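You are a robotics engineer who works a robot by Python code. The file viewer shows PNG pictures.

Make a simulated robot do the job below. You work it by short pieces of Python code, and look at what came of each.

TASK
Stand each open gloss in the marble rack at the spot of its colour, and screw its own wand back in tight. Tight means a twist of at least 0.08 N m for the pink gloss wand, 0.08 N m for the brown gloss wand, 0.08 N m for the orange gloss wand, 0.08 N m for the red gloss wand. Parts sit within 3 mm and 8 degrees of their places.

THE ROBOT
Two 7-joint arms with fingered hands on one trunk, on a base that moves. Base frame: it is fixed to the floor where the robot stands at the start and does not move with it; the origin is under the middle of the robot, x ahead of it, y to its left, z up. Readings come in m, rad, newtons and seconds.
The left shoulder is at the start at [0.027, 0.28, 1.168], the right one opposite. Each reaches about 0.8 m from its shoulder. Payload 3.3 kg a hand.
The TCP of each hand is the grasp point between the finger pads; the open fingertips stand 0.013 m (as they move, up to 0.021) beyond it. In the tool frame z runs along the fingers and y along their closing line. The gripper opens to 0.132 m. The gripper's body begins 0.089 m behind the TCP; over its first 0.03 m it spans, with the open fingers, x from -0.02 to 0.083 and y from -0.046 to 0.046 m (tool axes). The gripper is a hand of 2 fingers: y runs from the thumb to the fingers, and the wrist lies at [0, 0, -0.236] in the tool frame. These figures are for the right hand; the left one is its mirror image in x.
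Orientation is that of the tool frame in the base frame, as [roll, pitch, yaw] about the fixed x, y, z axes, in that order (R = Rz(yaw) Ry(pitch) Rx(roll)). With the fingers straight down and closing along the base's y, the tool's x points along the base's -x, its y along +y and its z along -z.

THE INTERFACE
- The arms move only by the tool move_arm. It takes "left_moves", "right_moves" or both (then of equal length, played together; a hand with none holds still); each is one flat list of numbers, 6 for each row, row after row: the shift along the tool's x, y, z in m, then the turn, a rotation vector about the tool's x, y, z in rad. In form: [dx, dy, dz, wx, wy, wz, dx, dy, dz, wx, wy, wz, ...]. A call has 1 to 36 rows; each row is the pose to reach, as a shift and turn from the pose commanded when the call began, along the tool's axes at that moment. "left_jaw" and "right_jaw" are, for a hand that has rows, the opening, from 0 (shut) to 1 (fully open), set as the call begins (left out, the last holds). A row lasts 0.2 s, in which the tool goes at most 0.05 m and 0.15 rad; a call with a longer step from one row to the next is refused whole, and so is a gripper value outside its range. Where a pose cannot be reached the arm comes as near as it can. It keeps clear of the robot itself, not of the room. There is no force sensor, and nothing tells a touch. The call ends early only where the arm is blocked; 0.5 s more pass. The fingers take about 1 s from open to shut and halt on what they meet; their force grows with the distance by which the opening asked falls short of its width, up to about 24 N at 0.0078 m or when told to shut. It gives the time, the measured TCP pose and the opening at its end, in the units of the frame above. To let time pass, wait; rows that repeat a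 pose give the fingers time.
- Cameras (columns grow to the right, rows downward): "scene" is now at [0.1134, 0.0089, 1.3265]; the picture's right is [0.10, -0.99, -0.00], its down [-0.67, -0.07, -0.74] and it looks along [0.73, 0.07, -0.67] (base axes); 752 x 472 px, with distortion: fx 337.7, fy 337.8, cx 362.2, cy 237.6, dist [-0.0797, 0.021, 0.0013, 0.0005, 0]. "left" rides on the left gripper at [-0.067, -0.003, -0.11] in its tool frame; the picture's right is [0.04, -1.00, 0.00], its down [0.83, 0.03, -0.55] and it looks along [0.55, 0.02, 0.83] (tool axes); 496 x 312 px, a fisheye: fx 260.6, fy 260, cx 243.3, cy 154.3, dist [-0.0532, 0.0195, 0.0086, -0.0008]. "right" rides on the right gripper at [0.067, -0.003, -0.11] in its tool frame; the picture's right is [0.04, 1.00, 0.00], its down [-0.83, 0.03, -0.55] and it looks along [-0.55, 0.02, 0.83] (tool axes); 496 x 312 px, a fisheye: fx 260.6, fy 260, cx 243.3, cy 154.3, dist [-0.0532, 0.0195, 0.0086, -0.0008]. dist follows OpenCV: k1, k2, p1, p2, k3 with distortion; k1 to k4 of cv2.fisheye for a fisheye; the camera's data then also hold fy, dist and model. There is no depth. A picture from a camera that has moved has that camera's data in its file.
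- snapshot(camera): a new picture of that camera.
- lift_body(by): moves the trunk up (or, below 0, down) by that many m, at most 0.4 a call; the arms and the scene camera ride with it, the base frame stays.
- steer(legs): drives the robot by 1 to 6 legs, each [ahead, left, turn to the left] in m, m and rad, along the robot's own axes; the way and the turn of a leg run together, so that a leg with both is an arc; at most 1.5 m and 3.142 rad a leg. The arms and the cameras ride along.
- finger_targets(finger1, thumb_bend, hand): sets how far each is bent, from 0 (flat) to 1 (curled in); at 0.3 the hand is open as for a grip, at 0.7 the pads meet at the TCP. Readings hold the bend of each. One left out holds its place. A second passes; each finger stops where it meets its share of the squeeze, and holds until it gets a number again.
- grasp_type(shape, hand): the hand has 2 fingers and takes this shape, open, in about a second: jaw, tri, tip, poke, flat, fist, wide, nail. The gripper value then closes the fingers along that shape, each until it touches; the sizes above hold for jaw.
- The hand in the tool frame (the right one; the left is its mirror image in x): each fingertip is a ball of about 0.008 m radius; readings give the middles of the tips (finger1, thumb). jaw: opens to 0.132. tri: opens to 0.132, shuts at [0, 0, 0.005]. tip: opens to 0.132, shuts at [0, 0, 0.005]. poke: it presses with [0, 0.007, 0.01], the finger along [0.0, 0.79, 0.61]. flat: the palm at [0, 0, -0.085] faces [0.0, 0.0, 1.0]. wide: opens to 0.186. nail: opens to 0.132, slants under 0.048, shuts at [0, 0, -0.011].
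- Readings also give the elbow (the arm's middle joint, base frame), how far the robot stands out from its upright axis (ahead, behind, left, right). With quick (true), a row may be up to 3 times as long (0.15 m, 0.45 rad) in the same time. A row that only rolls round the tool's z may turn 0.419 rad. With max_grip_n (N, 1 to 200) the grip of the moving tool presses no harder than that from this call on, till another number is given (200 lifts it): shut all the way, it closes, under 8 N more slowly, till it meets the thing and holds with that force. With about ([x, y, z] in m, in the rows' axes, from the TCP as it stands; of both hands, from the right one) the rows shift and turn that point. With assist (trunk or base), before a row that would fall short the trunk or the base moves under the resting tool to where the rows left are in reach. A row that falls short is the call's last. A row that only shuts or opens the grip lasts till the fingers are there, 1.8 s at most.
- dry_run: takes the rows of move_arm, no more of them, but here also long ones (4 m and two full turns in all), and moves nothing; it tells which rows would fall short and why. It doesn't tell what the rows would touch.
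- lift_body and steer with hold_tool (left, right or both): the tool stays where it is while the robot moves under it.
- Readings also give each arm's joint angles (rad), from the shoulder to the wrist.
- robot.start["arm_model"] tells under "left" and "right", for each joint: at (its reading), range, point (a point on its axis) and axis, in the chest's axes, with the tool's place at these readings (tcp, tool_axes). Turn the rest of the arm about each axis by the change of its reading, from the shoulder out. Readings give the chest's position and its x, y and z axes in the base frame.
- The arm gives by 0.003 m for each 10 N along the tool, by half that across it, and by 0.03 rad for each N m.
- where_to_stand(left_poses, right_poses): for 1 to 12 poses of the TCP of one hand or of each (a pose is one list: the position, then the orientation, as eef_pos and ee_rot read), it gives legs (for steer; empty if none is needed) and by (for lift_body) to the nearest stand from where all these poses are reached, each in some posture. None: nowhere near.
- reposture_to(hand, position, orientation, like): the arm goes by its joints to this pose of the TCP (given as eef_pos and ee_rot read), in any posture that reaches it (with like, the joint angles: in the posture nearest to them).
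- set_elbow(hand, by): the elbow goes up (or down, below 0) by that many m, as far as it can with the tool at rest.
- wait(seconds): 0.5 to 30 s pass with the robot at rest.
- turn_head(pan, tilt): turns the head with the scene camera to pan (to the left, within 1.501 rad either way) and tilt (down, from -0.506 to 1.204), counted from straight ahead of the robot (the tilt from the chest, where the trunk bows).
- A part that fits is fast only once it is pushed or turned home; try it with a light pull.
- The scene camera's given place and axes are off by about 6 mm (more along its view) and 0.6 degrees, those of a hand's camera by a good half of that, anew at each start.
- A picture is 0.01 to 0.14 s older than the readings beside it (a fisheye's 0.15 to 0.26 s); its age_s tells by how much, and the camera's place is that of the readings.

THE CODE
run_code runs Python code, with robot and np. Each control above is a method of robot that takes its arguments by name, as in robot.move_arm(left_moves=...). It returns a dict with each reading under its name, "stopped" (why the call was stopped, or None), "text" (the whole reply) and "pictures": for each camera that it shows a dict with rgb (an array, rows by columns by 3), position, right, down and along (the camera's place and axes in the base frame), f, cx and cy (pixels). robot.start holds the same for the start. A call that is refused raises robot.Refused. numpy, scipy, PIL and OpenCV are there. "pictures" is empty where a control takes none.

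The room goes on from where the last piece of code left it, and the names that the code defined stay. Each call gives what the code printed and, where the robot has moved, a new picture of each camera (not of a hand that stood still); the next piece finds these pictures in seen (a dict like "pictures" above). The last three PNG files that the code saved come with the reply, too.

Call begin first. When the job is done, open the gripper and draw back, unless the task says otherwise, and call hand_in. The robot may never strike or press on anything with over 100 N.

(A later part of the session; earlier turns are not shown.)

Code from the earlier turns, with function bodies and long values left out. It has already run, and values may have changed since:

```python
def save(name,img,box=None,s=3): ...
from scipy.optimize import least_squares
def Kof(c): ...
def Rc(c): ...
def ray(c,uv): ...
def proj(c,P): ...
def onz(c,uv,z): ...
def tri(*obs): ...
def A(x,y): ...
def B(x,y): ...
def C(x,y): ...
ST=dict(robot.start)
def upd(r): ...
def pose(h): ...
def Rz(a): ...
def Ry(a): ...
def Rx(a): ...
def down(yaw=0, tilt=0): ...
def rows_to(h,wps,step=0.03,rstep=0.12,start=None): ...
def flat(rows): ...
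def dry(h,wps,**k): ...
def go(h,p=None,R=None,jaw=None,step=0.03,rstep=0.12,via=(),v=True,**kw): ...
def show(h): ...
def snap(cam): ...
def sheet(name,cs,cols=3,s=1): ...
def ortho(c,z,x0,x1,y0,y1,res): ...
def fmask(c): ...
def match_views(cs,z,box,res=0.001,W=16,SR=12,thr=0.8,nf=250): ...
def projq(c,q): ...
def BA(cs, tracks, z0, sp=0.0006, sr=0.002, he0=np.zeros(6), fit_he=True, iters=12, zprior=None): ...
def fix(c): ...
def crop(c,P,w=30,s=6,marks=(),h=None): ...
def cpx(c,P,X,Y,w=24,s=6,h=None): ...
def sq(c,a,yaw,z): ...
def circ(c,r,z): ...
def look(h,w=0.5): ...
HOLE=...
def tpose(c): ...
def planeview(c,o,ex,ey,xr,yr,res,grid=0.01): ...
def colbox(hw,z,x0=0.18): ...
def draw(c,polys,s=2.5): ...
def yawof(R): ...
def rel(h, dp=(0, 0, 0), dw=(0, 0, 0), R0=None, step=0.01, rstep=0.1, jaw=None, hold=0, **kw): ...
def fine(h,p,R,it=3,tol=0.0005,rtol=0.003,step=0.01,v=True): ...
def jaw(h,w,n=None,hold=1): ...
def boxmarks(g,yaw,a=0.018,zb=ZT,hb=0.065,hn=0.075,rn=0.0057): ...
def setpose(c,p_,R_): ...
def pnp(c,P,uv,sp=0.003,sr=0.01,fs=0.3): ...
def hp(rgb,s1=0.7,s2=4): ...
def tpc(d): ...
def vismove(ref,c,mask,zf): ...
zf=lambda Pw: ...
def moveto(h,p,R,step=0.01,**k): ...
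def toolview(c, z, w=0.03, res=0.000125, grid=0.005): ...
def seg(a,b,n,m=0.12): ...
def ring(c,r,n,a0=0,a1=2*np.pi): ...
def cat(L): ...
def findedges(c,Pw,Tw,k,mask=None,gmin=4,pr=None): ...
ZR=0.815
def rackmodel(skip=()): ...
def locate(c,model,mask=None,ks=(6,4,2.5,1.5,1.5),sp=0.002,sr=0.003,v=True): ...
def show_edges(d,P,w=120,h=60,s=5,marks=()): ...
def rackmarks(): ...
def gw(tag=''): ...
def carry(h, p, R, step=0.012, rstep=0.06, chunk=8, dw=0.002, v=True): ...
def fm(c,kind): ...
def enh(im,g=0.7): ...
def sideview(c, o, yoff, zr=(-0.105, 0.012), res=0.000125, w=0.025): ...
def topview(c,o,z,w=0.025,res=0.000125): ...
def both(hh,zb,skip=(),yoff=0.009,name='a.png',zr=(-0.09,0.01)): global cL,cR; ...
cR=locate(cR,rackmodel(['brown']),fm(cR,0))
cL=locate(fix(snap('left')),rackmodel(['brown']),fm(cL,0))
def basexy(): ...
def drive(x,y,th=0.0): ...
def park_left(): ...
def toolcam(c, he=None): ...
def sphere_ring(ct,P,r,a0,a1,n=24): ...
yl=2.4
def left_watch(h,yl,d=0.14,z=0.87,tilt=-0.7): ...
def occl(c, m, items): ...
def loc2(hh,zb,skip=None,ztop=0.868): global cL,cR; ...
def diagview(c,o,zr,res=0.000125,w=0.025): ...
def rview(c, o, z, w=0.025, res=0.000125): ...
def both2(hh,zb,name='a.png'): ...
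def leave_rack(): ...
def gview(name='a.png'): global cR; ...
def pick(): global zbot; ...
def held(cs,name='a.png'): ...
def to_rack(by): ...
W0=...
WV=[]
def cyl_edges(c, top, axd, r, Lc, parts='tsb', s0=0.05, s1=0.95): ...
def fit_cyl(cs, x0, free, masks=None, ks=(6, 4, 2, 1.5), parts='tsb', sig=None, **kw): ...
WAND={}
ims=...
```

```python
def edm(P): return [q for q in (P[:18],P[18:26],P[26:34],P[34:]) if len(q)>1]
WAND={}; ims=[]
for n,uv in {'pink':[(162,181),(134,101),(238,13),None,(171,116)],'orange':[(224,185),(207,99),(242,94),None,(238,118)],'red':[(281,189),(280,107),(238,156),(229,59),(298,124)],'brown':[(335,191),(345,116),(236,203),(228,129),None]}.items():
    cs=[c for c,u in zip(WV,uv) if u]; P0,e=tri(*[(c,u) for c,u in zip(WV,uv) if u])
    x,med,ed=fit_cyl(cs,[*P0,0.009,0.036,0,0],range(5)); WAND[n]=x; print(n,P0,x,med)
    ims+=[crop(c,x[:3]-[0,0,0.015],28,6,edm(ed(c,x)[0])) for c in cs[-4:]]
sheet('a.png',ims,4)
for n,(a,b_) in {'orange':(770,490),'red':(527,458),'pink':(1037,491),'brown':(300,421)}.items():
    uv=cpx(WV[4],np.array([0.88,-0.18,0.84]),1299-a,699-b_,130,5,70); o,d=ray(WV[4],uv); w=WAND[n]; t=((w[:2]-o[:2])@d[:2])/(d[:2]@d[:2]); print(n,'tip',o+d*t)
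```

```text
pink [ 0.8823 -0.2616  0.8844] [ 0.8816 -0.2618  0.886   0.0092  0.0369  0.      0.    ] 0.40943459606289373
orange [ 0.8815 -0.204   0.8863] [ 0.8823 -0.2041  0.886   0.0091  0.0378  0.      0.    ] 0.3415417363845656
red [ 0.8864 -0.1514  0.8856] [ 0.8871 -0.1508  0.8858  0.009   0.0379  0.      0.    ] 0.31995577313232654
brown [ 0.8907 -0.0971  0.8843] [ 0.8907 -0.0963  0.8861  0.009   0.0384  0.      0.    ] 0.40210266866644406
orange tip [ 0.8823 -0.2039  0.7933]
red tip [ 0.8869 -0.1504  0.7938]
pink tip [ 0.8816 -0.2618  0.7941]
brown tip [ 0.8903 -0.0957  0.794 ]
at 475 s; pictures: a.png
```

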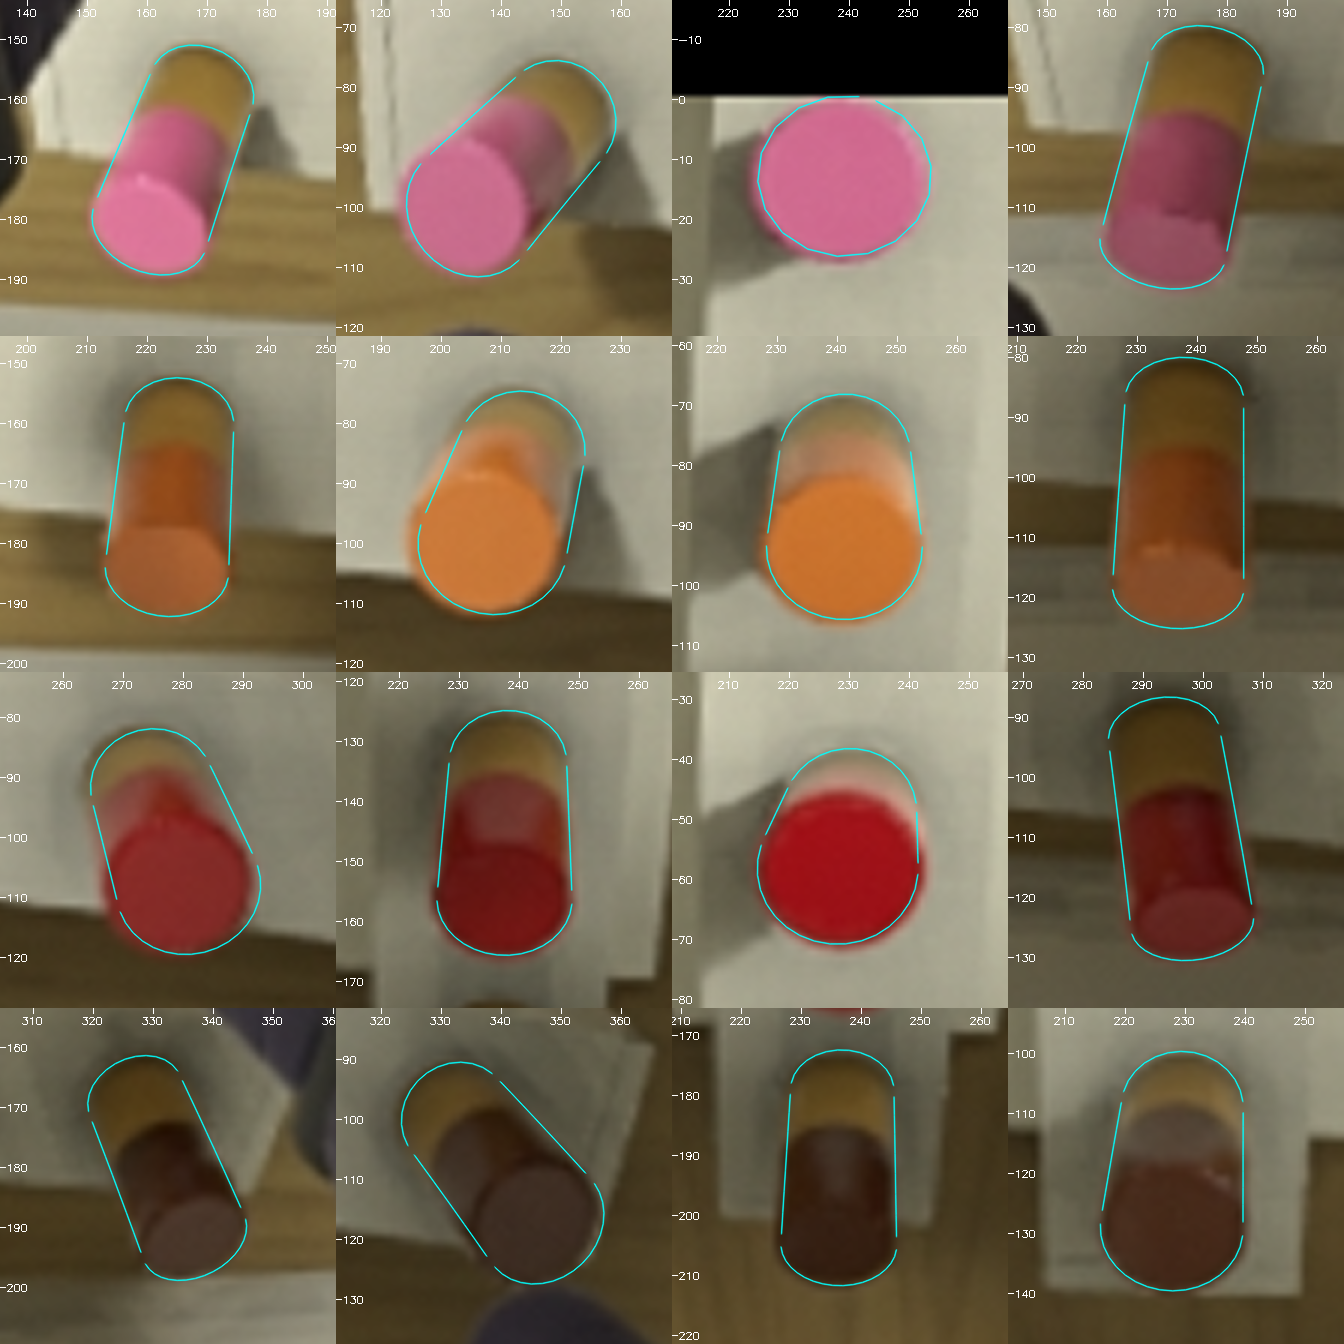

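```python
RC,LC,LW=0.0091,0.038,0.0922
def capmask(c):
    return np.ones((312,496),np.uint8)*255
def cap_in_hand(xy,ztop,name='a.png',free=(0,1,2),show_=True):
    global cR
    cR=fix(look('right')); pt,Rt=tpc(cR)
    x,med,ed=fit_cyl([cR],[xy[0],xy[1],ztop,RC,LC,0,0],free,sig=[0.01,0.01,0.001,0.002,0.005,0.05,0.05])
    d=Rt.T@(x[:3]-pt); dball=Rt.T@(np.array([x[0],x[1],pt[2]-0.005])-pt)
    print('cap',x[:3],'med',round(med,2),'top in tool mm',d*1000,'axis at balls',dball[:2]*1000,'yaw',np.degrees(yawof(Rt)).round(1))
    if show_: save(name,np.hstack([crop(cR,x[:3]-[0,0,0.015],45,6,edm(ed(cR,x)[0])),enh(toolview(cR,d[2],w=0.0338)[:540,:540])]),None,1)
    return x,pt,Rt,dball
n='orange'; w=WAND[n]
go('right',[w[0],w[1],0.95],down(np.pi/2),jaw=0.036/0.132)
moveto('right',[w[0],w[1],0.905],down(np.pi/2),step=0.008)
x,pt,Rt,db=cap_in_hand(w,w[2],'b.png')
rel('right',Rt@np.array([db[0],db[1],0])+[0,0,w[2]-0.014-pt[2]],R0=Rt,step=0.005)
x,pt,Rt,db=cap_in_hand(w,w[2])
```

```text
right p [ 0.8825 -0.2033  0.9493] z [ 0.0026  0.     -1.    ] yaw 1.573 w 0.036 q [1.983, 0.829, -2.253, 1.25, -1.279, 0.365, -0.735] t 477.9
cap [ 0.8827 -0.2058  0.8872] med 0.24 top in tool mm [-0.2128 -0.2733 17.6244] axis at balls [-0.2079 -0.2633] yaw 89.9
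cap [ 0.8832 -0.2049  0.8863] med 0.24 top in tool mm [ -0.6055  -0.1006 -14.3347] axis at balls [-0.5727 -0.125 ] yaw 89.8
at 483 s; pictures: scene, right, b.png, a.png
```

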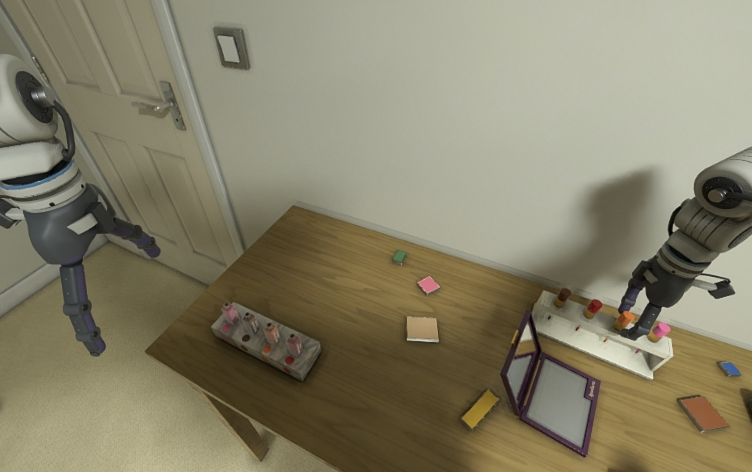

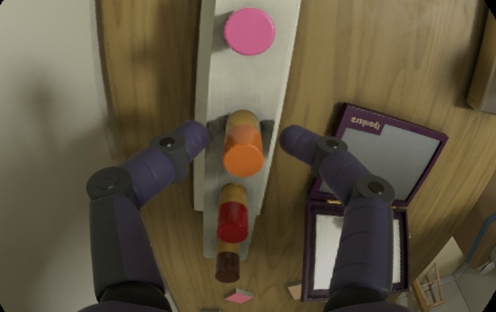

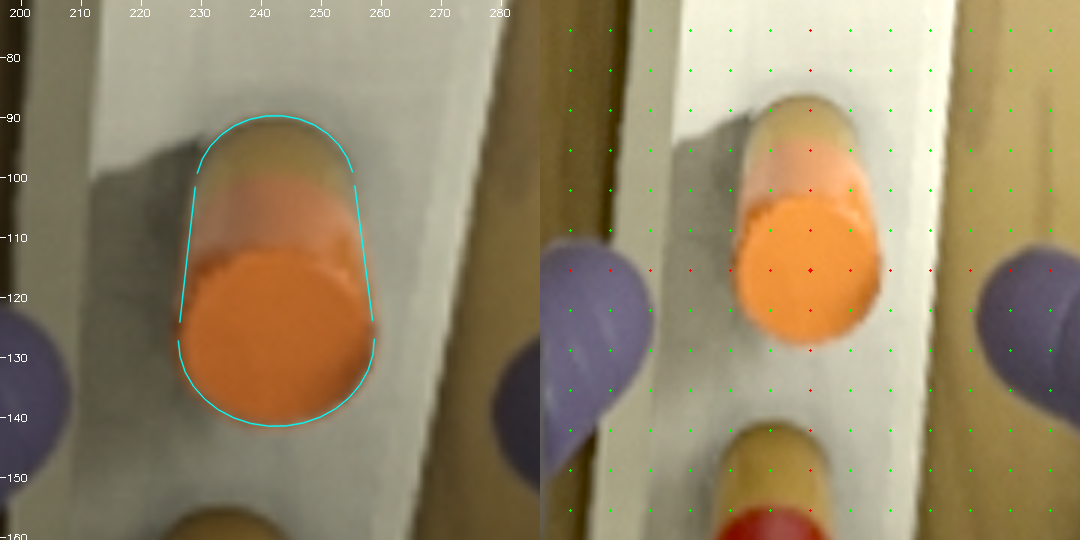

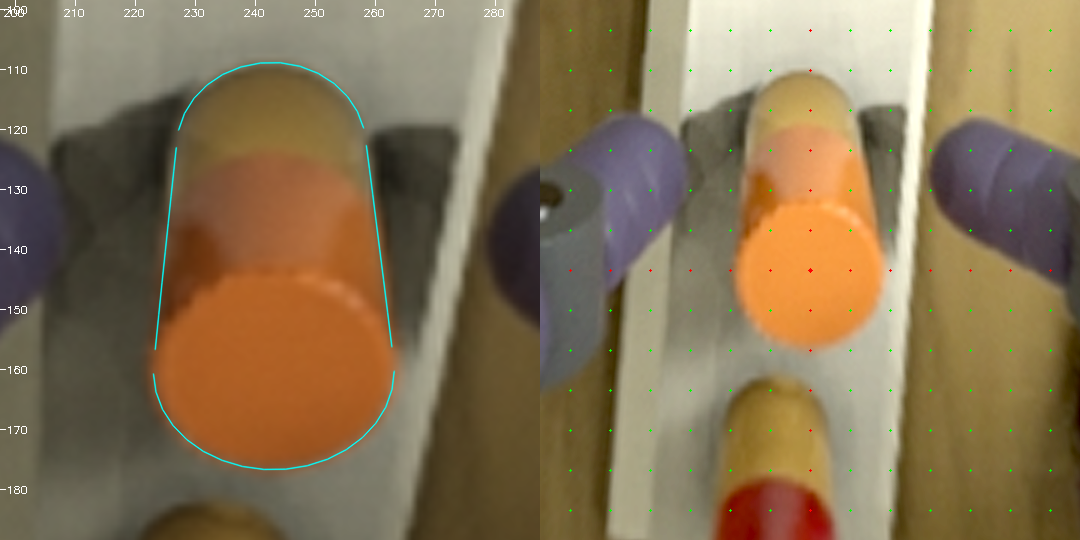

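```python
rel('right',Rt@np.array([-0.0005,0,0]),R0=Rt)
x,pt,Rt,db=cap_in_hand(w,w[2],show_=False); ztc=(Rt.T@(x[:3]-pt))[2]
def heldcap(cs,name='a.png'): sheet(name,[enh(toolview(c,z)[:480,:480]) for c in cs for z in (ztc,ztc+LC,ztc+LW-0.004)],3)
jaw('right',0.024); jaw('right',0,6); E=[fix(look('right'))]
rel('right',[0,0,0.006],step=0.003); gw('lift')
for k in range(2):
    rel('right',[0,0,0.015],step=0.01); rel('right',[0,0,-0.015],step=0.01); gw('dn')
E.append(fix(look('right'))); heldcap(E)
```

```text
cap [ 0.8831 -0.2049  0.8862] med 0.22 top in tool mm [ -0.6755  -0.0087 -14.228 ] axis at balls [-0.6424 -0.0319] yaw 89.8
width 0.0236 [[-0.0001, 0.0192, 0.005], [-0.0008, -0.0197, 0.0052]]
width 0.0159 [[-0.0003, 0.0163, 0.0056], [0.0002, -0.015, 0.0036]]
lift 486.6 0.0163 [[-0.0003, 0.0163, 0.0056], [0.0002, -0.015, 0.0036]] [0.66, 0.65]
dn 488.3 0.0163 [[-0.0003, 0.0163, 0.0056], [0.0002, -0.015, 0.0036]] [0.66, 0.65]
dn 490.0 0.0163 [[-0.0003, 0.0163, 0.0056], [0.0002, -0.015, 0.0036]] [0.66, 0.65]
at 490 s; pictures: scene, right, a.png
```

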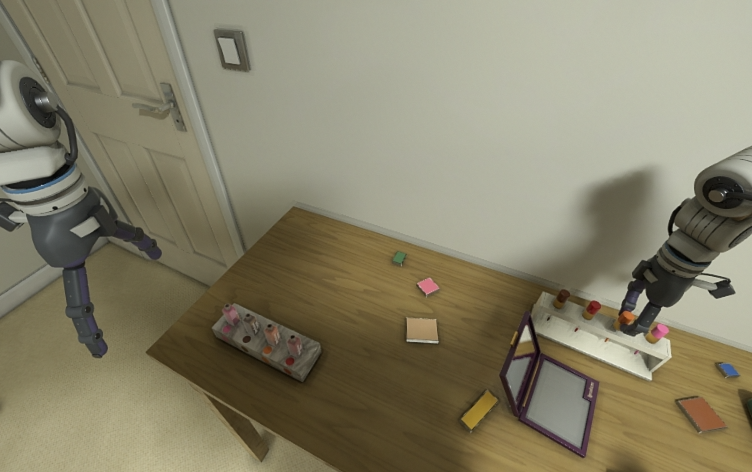

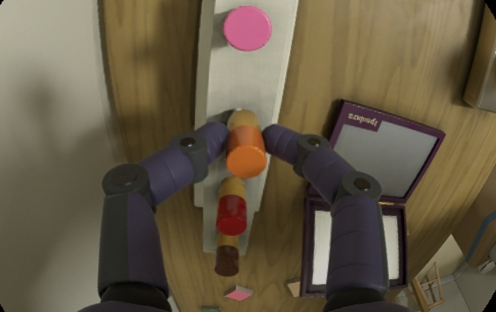

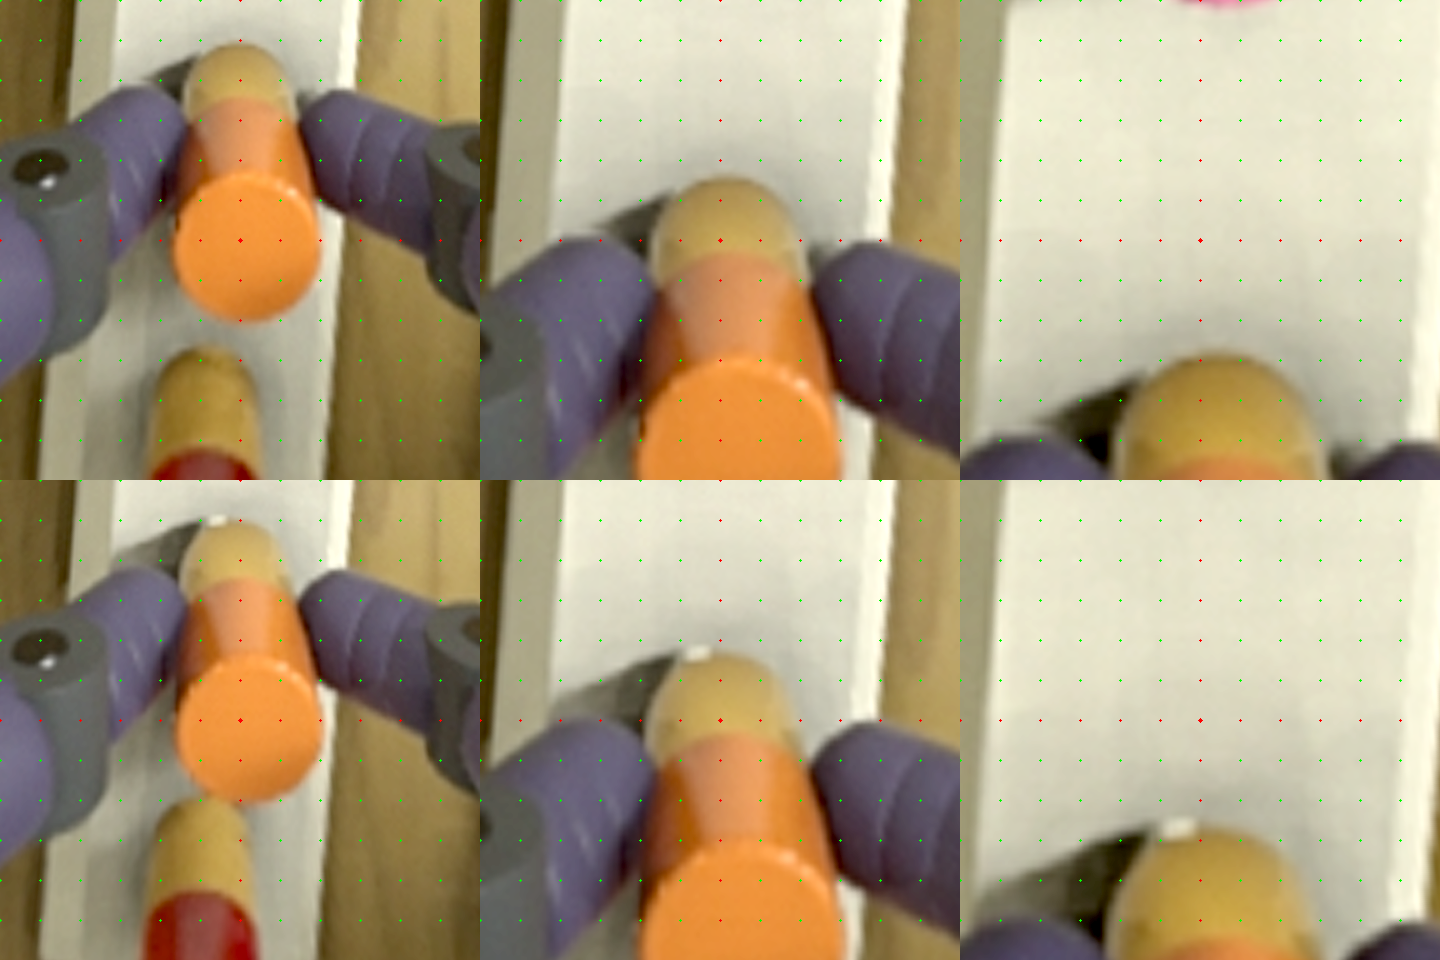

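```python
rel('right',[0,0,0.03],step=0.004); E=[fix(look('right'))]; gw()
rel('right',[0,0,0.04],step=0.004); E.append(fix(look('right'))); gw(); heldcap(E)
```

```text
492.9 0.0163 [[-0.0003, 0.0163, 0.0056], [0.0002, -0.015, 0.0036]] [0.66, 0.65]
 495.8 0.0163 [[-0.0003, 0.0163, 0.0056], [0.0002, -0.015, 0.0036]] [0.66, 0.65]
at 496 s; pictures: scene, right, a.png
```

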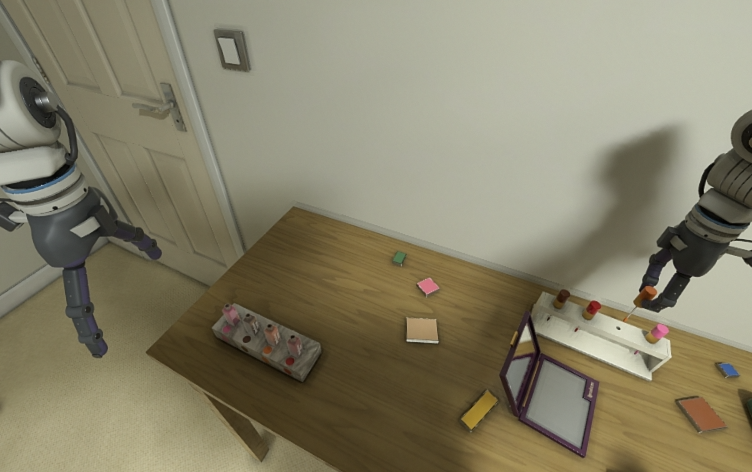

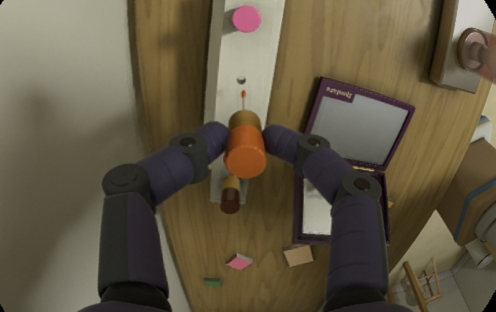

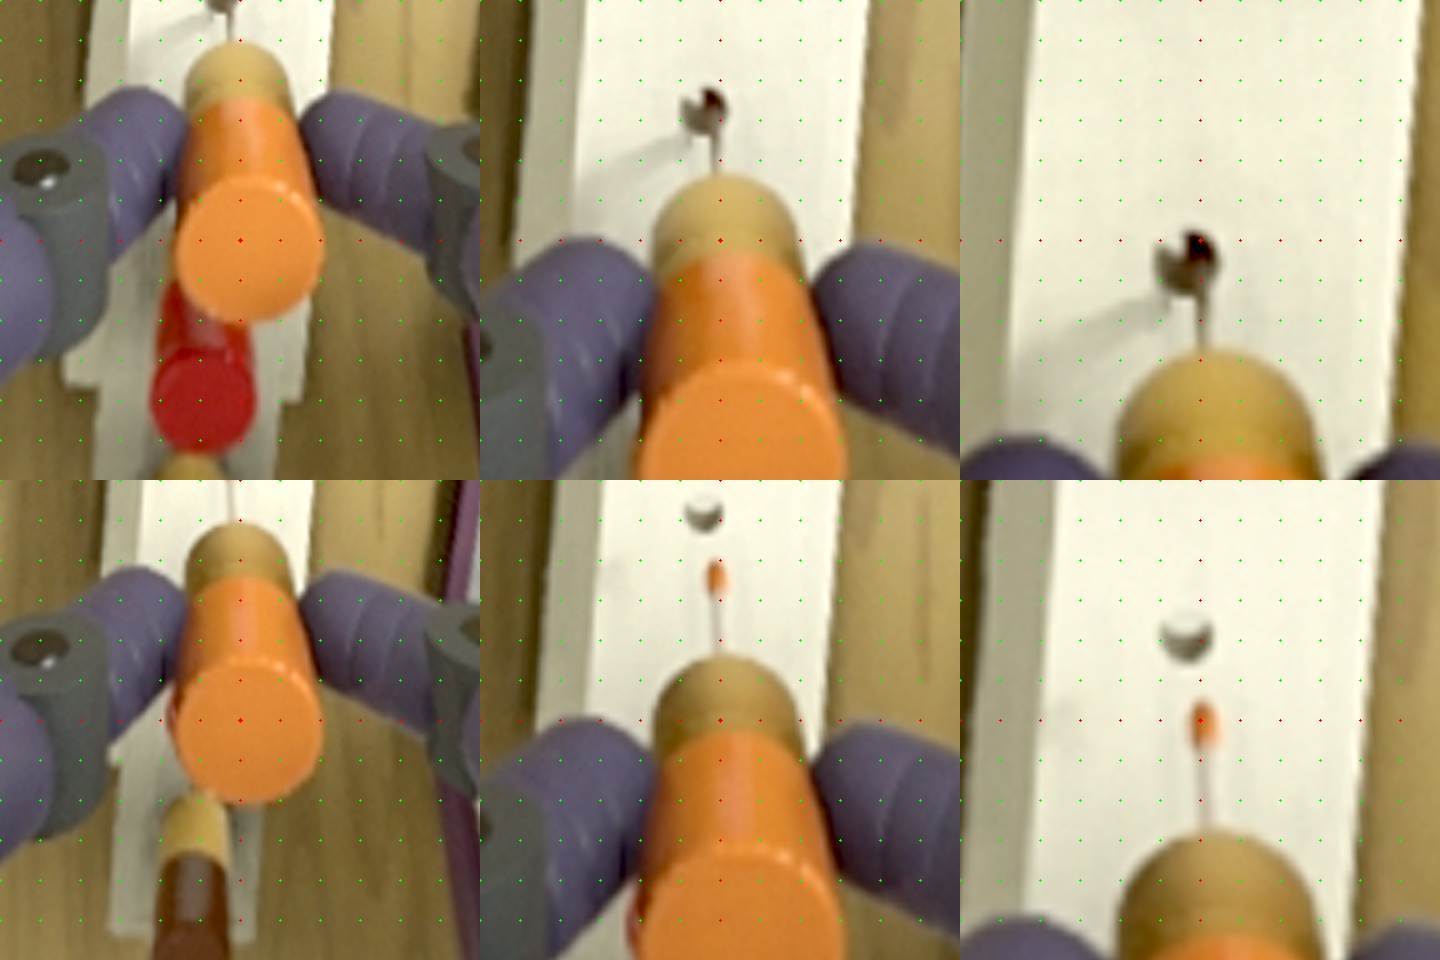

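```python
def wand_to_rack(by):
    p_,R_=pose('right'); carry('right',[p_[0],p_[1],1.015],R_,v=False)
    b=basexy(); P=np.array([b[0],b[1],0])+Rz(b[2])@np.array([0.47,-0.2,1.015]); carry('right',P,down(np.pi/2+b[2])); E=[fix(look('right'))]
    w0=ST['right_gripper_width']
    drive(0.125,0.17); assert abs(ST['right_gripper_width']-w0)<0.002
    drive(0.125,by); return E+[fix(look('right'))]
E=wand_to_rack(0.59); heldcap(E,'b.png')
h=HOLE['orange']; ZN=0.8655; ztip=ztc+LW; print(ztc,ztip)
carry('right',[h[0],h[1],ZN+ztip+0.03],down(np.pi/2))
left_watch(h,yl,z=0.885)
moveto('right',[h[0],h[1]+0.001,ZN+ztip+0.008],down(np.pi/2),step=0.006)
def wview(hh,name='a.png',zr=(-0.15,-0.035)):
    global cR,cL
    cR=fix(look('right')); cL=fix(snap('left')); pt,Rt=tpc(cR)
    items=[(HOLE[n],0.011,ZR,0.896 if n in CAPPED else 0.868) for n in HOLE]+[(hh,0.012,pt[2]-ztc-LC,pt[2]-ztc)]
    cR=locate(cR,rackmodel(HOLE),occl(cR,fm(cR,0),items),v=False); cL=locate(cL,rackmodel(HOLE),occl(cL,fm(cL,0),items),v=False); pt,Rt=tpc(cR)
    a,e=diagview(cL,hh,zr,w=0.02); a=a[:920,:320]; a=np.vstack([a,np.zeros((920-len(a),320,3),np.uint8)])
    zt=pt[2]-ztc
    T=[enh(rview(cR,hh,z,w=0.0144,res=0.0000625)[:460,:460]) for z in (zt,zt-LC,zt-LW+0.004,ZN)]
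    save(name,np.hstack([a,np.vstack(T[:2]),np.vstack(T[2:])]),None,1.04)
    print('e',e,'| tcp-hole',(pt-hh)*1000,'cap top z %.4f tip above neck %.1f'%(zt,(zt-LW-ZN)*1000),'z axis',Rt[:,2],'yaw',np.degrees(yawof(Rt)).round(1),ST['right_gripper_width']); return pt,Rt
CAPPED=[]
pt,Rt=wview(h)
```

```text
right p [0.7919 0.0587 1.0152] z [-0.0006 -0.007  -1.    ] yaw 2.022 w 0.0171 q [2.035, 0.209, -2.094, 1.276, -1.299, 0.538, -0.548] t 504.3
base [0.1577, 0.2036, 0.001] [0.531, 0.295, 0.517, 0.392] w 0.0174
base [0.127, 0.5894, 0.006] [0.53, 0.297, 0.519, 0.39] w 0.0174
-0.014227954649006554 0.07797204535099345
right p [0.5976 0.3763 0.9745] z [-0.0026 -0.004  -1.    ] yaw 1.579 w 0.016 q [1.951, 0.255, -2.108, 1.302, -1.237, 0.452, -0.543] t 511.1
left p [0.4983 0.4693 0.8848] z [ 0.4781 -0.434  -0.7636] yaw 2.404 w 0.1319 q [1.587, -0.251, -2.014, 1.658, -0.792, -0.674, 1.031] t 515.4
e [-0.6791 -0.734   0.    ] | tcp-hole [  1.3682  -0.2218 134.3339] cap top z 0.9636 tip above neck 5.9 z axis [ 0.0028 -0.0014 -1.    ] yaw 90.0 0.0169
at 518 s; pictures: scene, right, left, b.png, a.png
```

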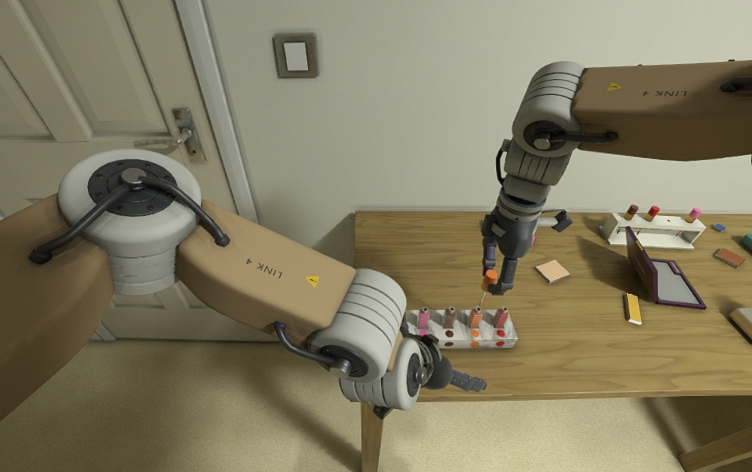

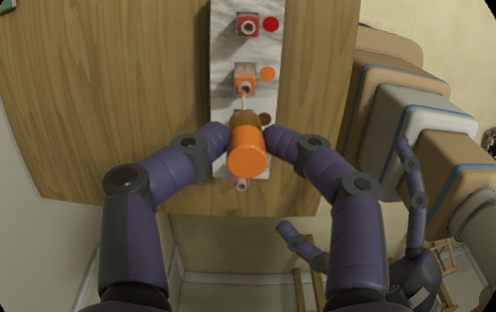

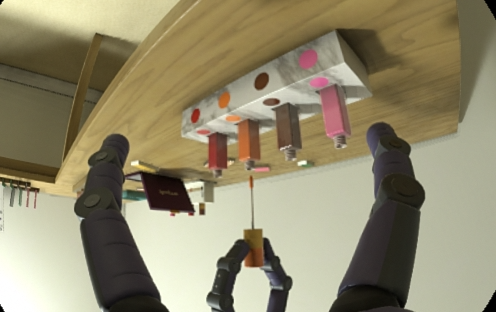

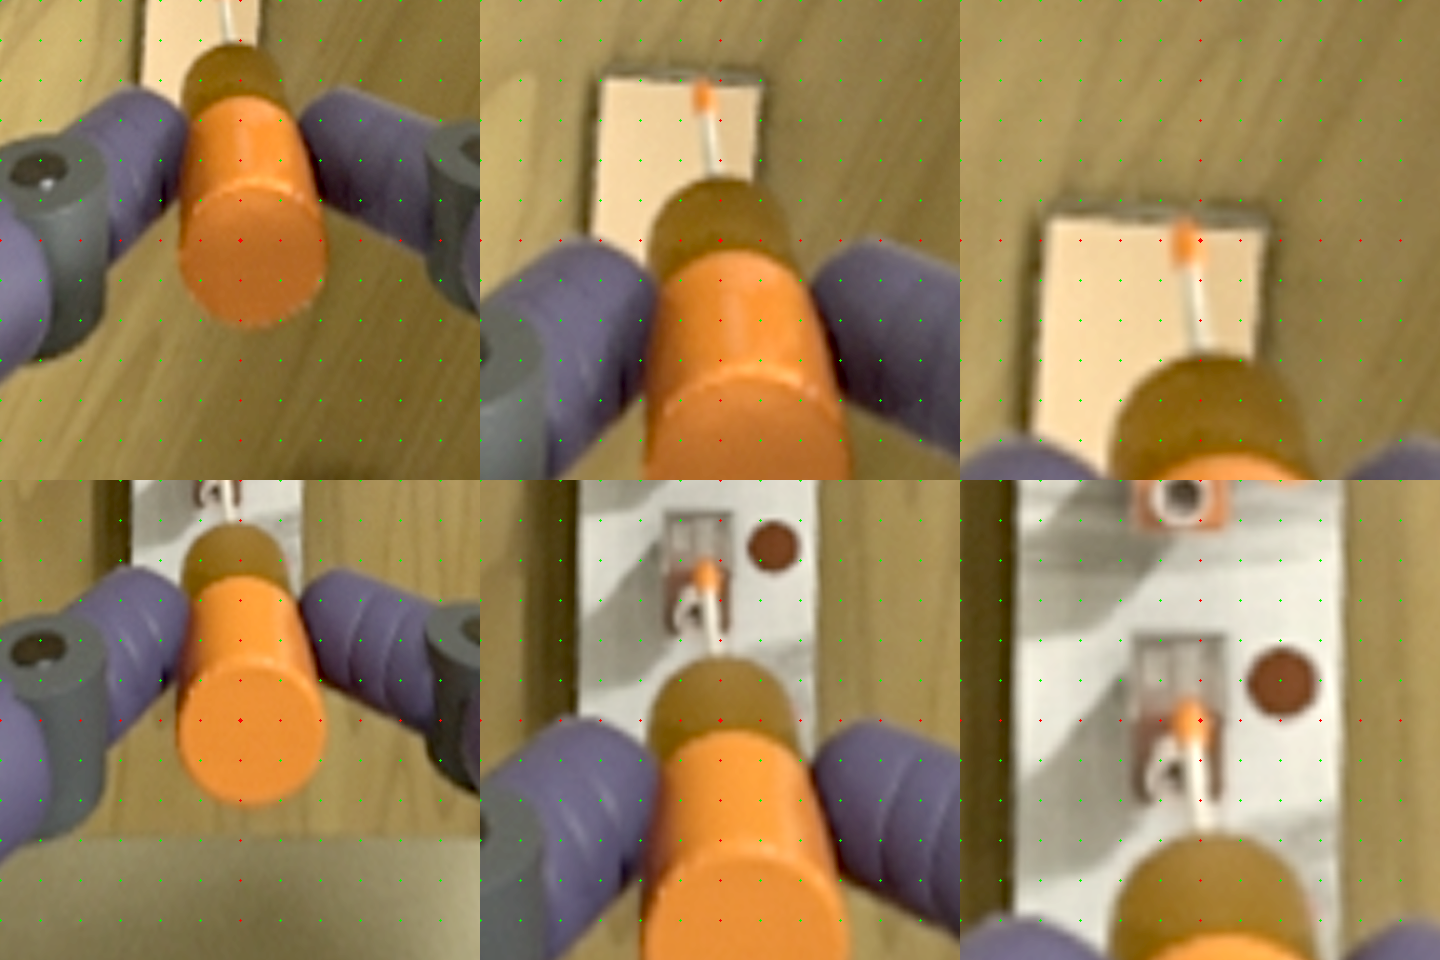

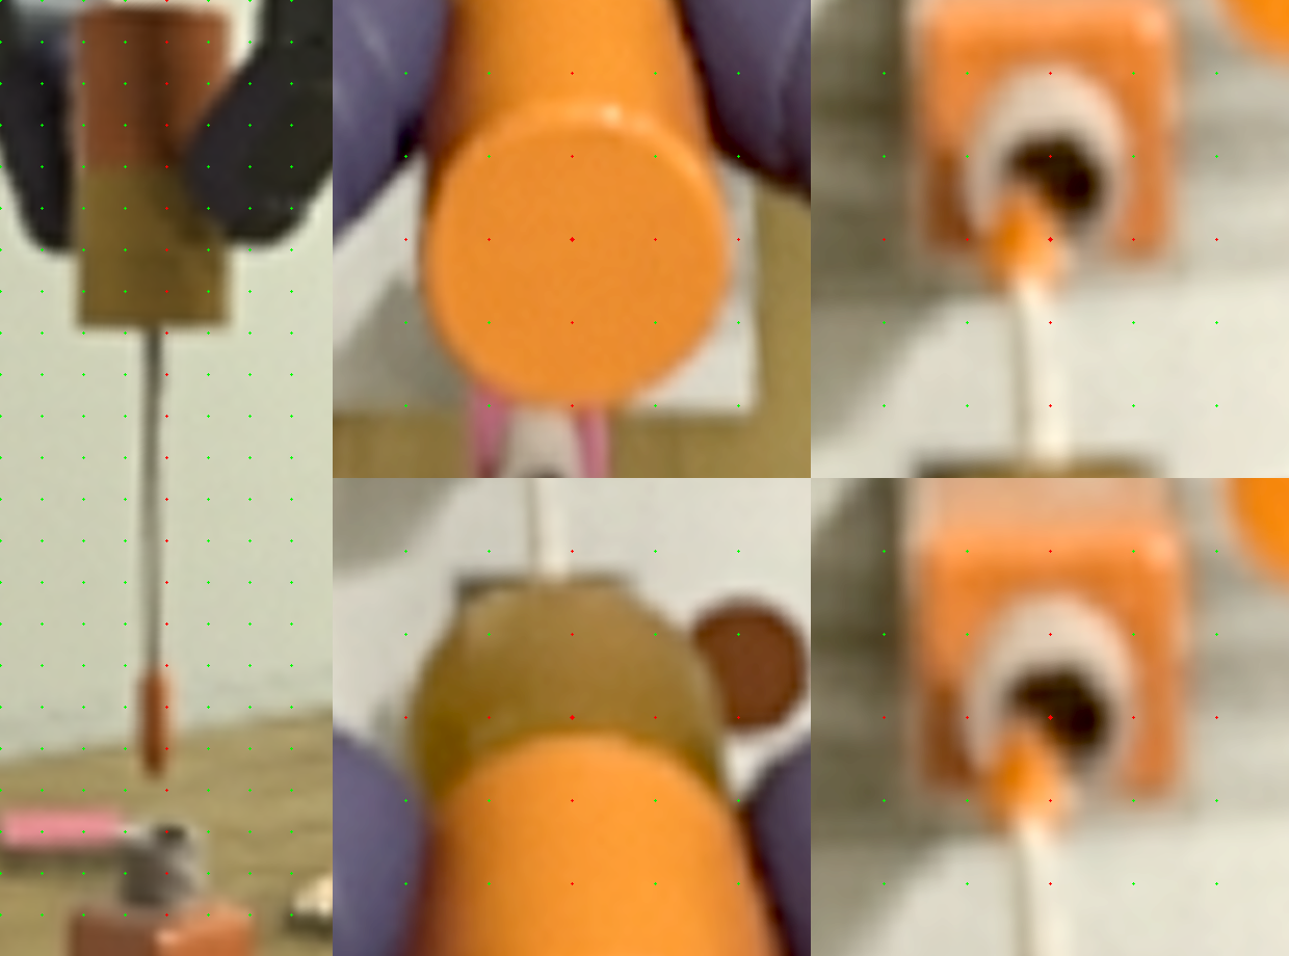

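```python
rel('right',[-0.0015,0.0,-0.004],R0=Rt,step=0.002)
pt,Rt=wview(h)
```

```text
e [-0.6797 -0.7334  0.    ] | tcp-hole [  0.0131   1.8035 130.8978] cap top z 0.9601 tip above neck 2.4 z axis [ 0.0033  0.0011 -1.    ] yaw 89.9 0.0169
at 520 s; pictures: scene, right, a.png
```

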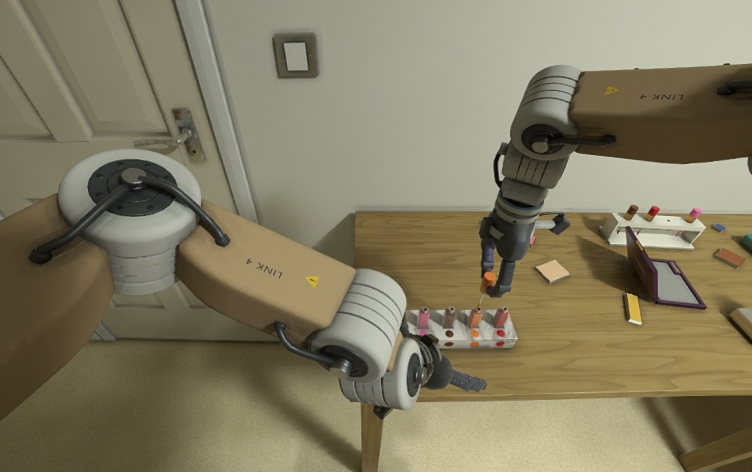

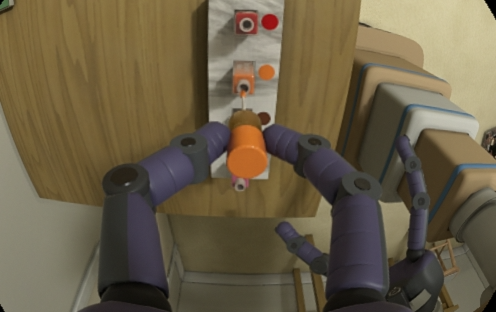

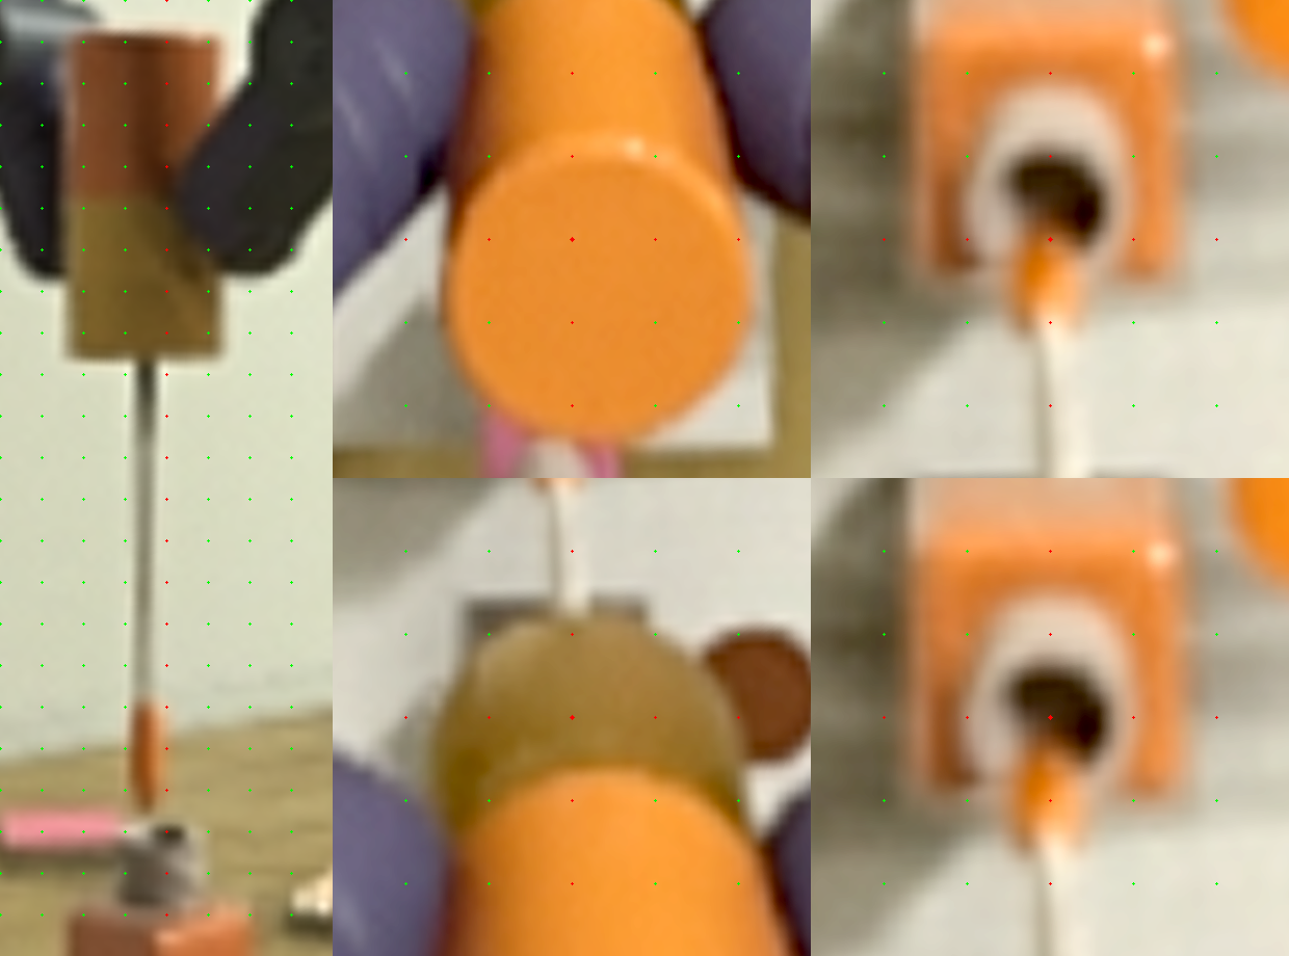

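```python
rel('right',[-0.0003,-0.002,0],R0=Rt,step=0.001)
pt,Rt=wview(h)
```

```text
e [-0.6797 -0.7335  0.    ] | tcp-hole [ -0.6861   0.5743 130.6325] cap top z 0.9599 tip above neck 2.2 z axis [ 0.0038 -0.0005 -1.    ] yaw 90.0 0.0169
at 521 s; pictures: scene, a.png
```

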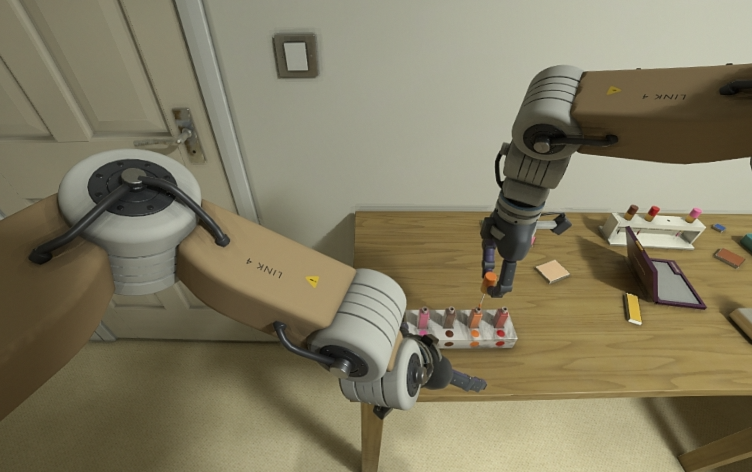

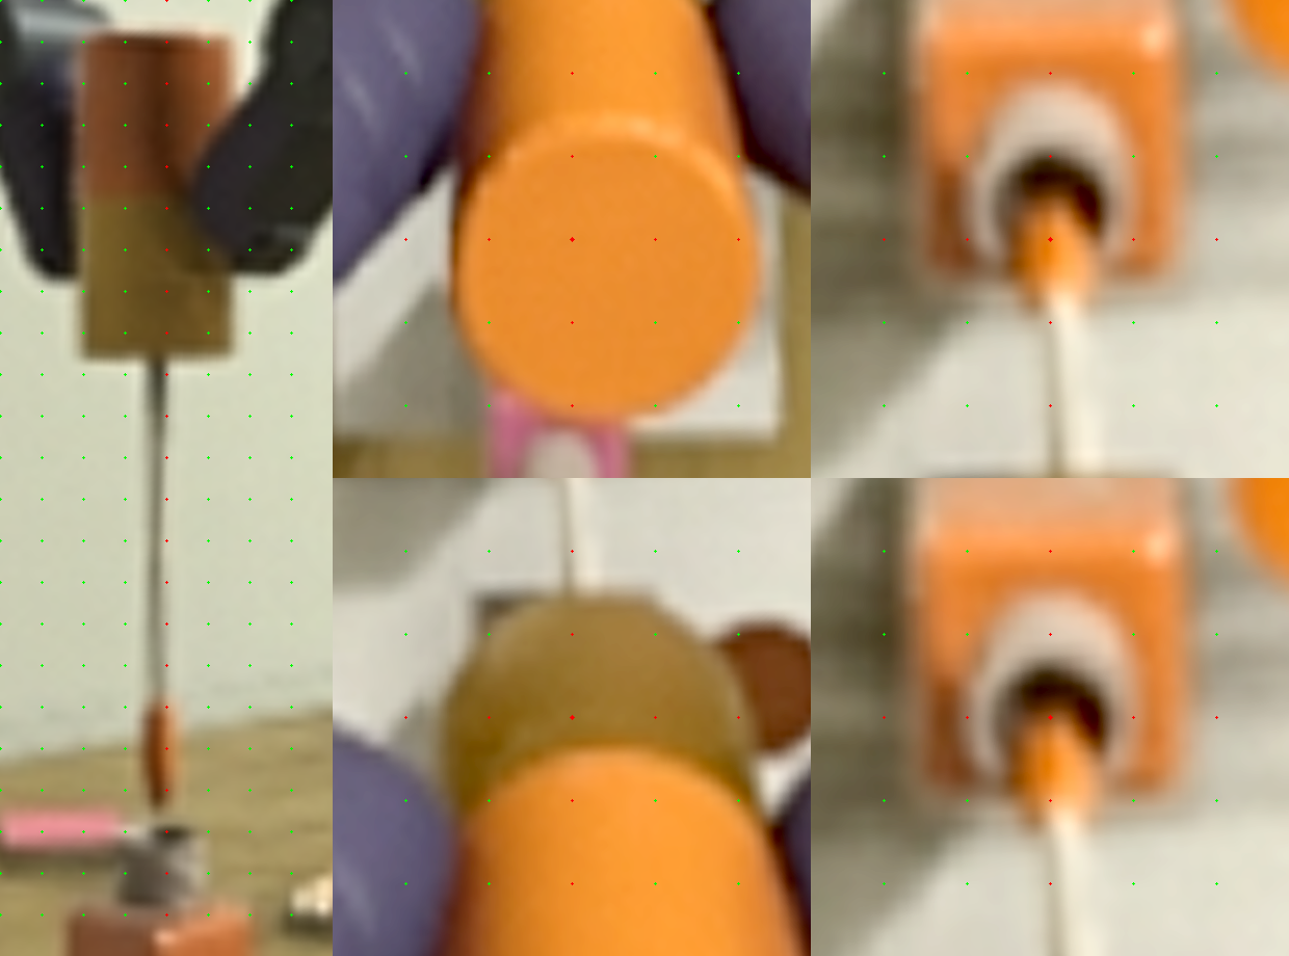

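```python
rel('right',[0.0001,-0.0005,-0.010],R0=Rt,step=0.002)
pt,Rt=wview(h)
```

```text
e [-0.6801 -0.7331  0.    ] | tcp-hole [ -0.2698  -0.254  121.0273] cap top z 0.9503 tip above neck -7.4 z axis [ 0.0021  0.0014 -1.    ] yaw 90.0 0.0169
at 523 s; pictures: scene, right, a.png
```

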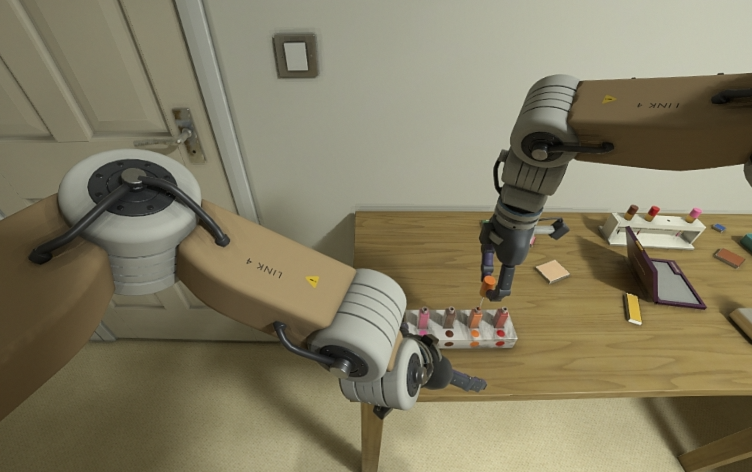

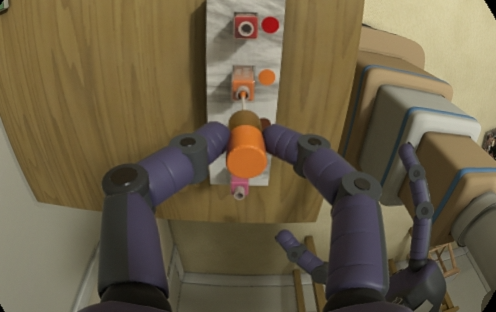

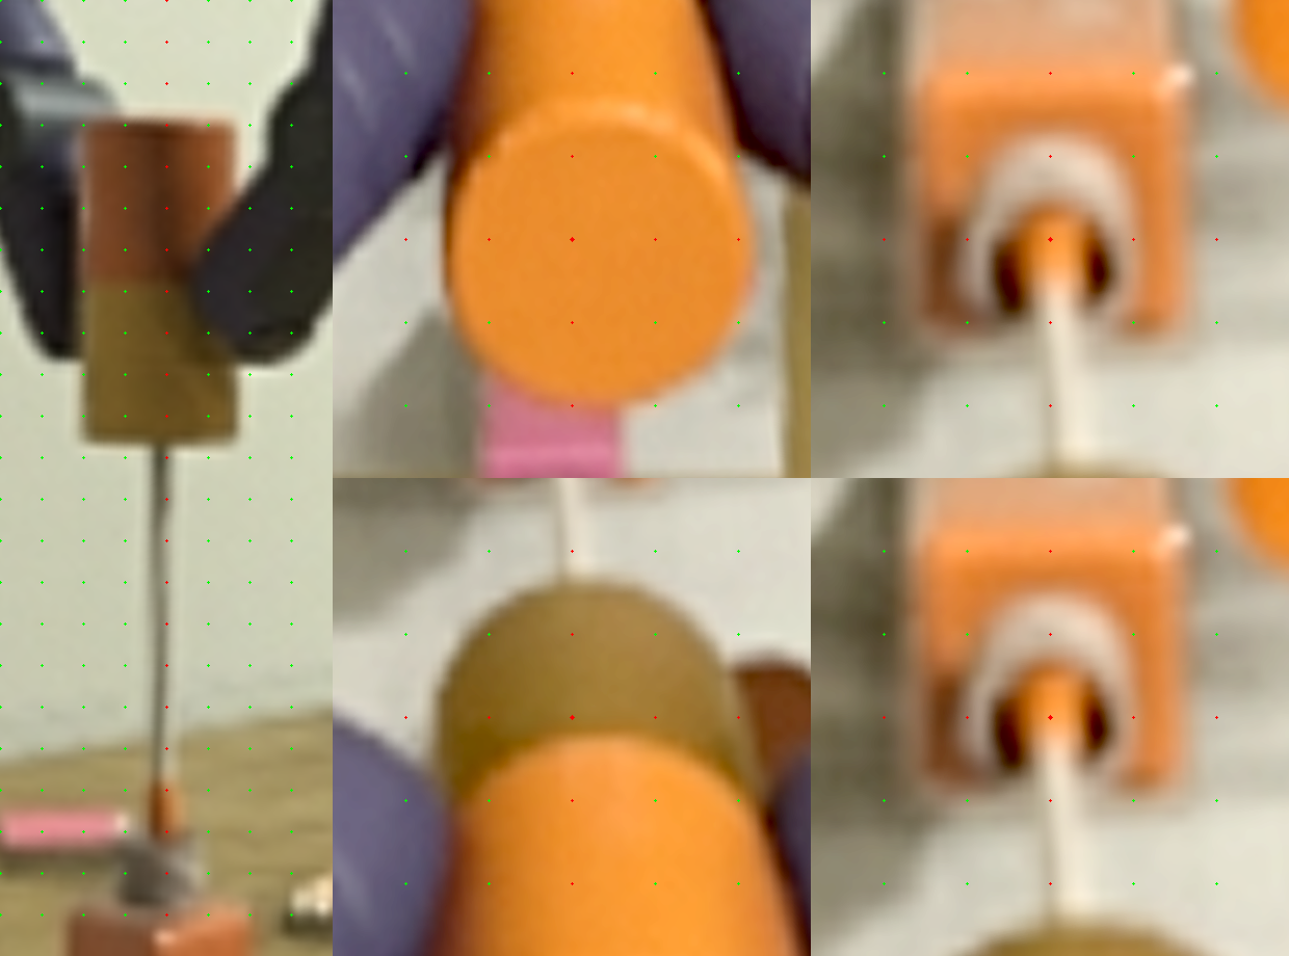

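```python
rel('right',[0.0004,-0.0003,-0.020],R0=Rt,step=0.003)
pt,Rt=wview(h,'b.png')
rel('right',[0.0006,-0.0004,-0.023],R0=Rt,step=0.003)
pt,Rt=wview(h)
```

```text
e [-0.6798 -0.7334  0.    ] | tcp-hole [ -0.2761  -0.2201 102.4521] cap top z 0.9317 tip above neck -26.0 z axis [ 0.0033  0.0006 -1.    ] yaw 90.1 0.0169
e [-0.6797 -0.7335  0.    ] | tcp-hole [ 0.7693 -1.5217 78.5206] cap top z 0.9077 tip above neck -50.0 z axis [ 0.0032  0.0003 -1.    ] yaw 90.1 0.0169
at 528 s; pictures: scene, right, b.png, a.png
```

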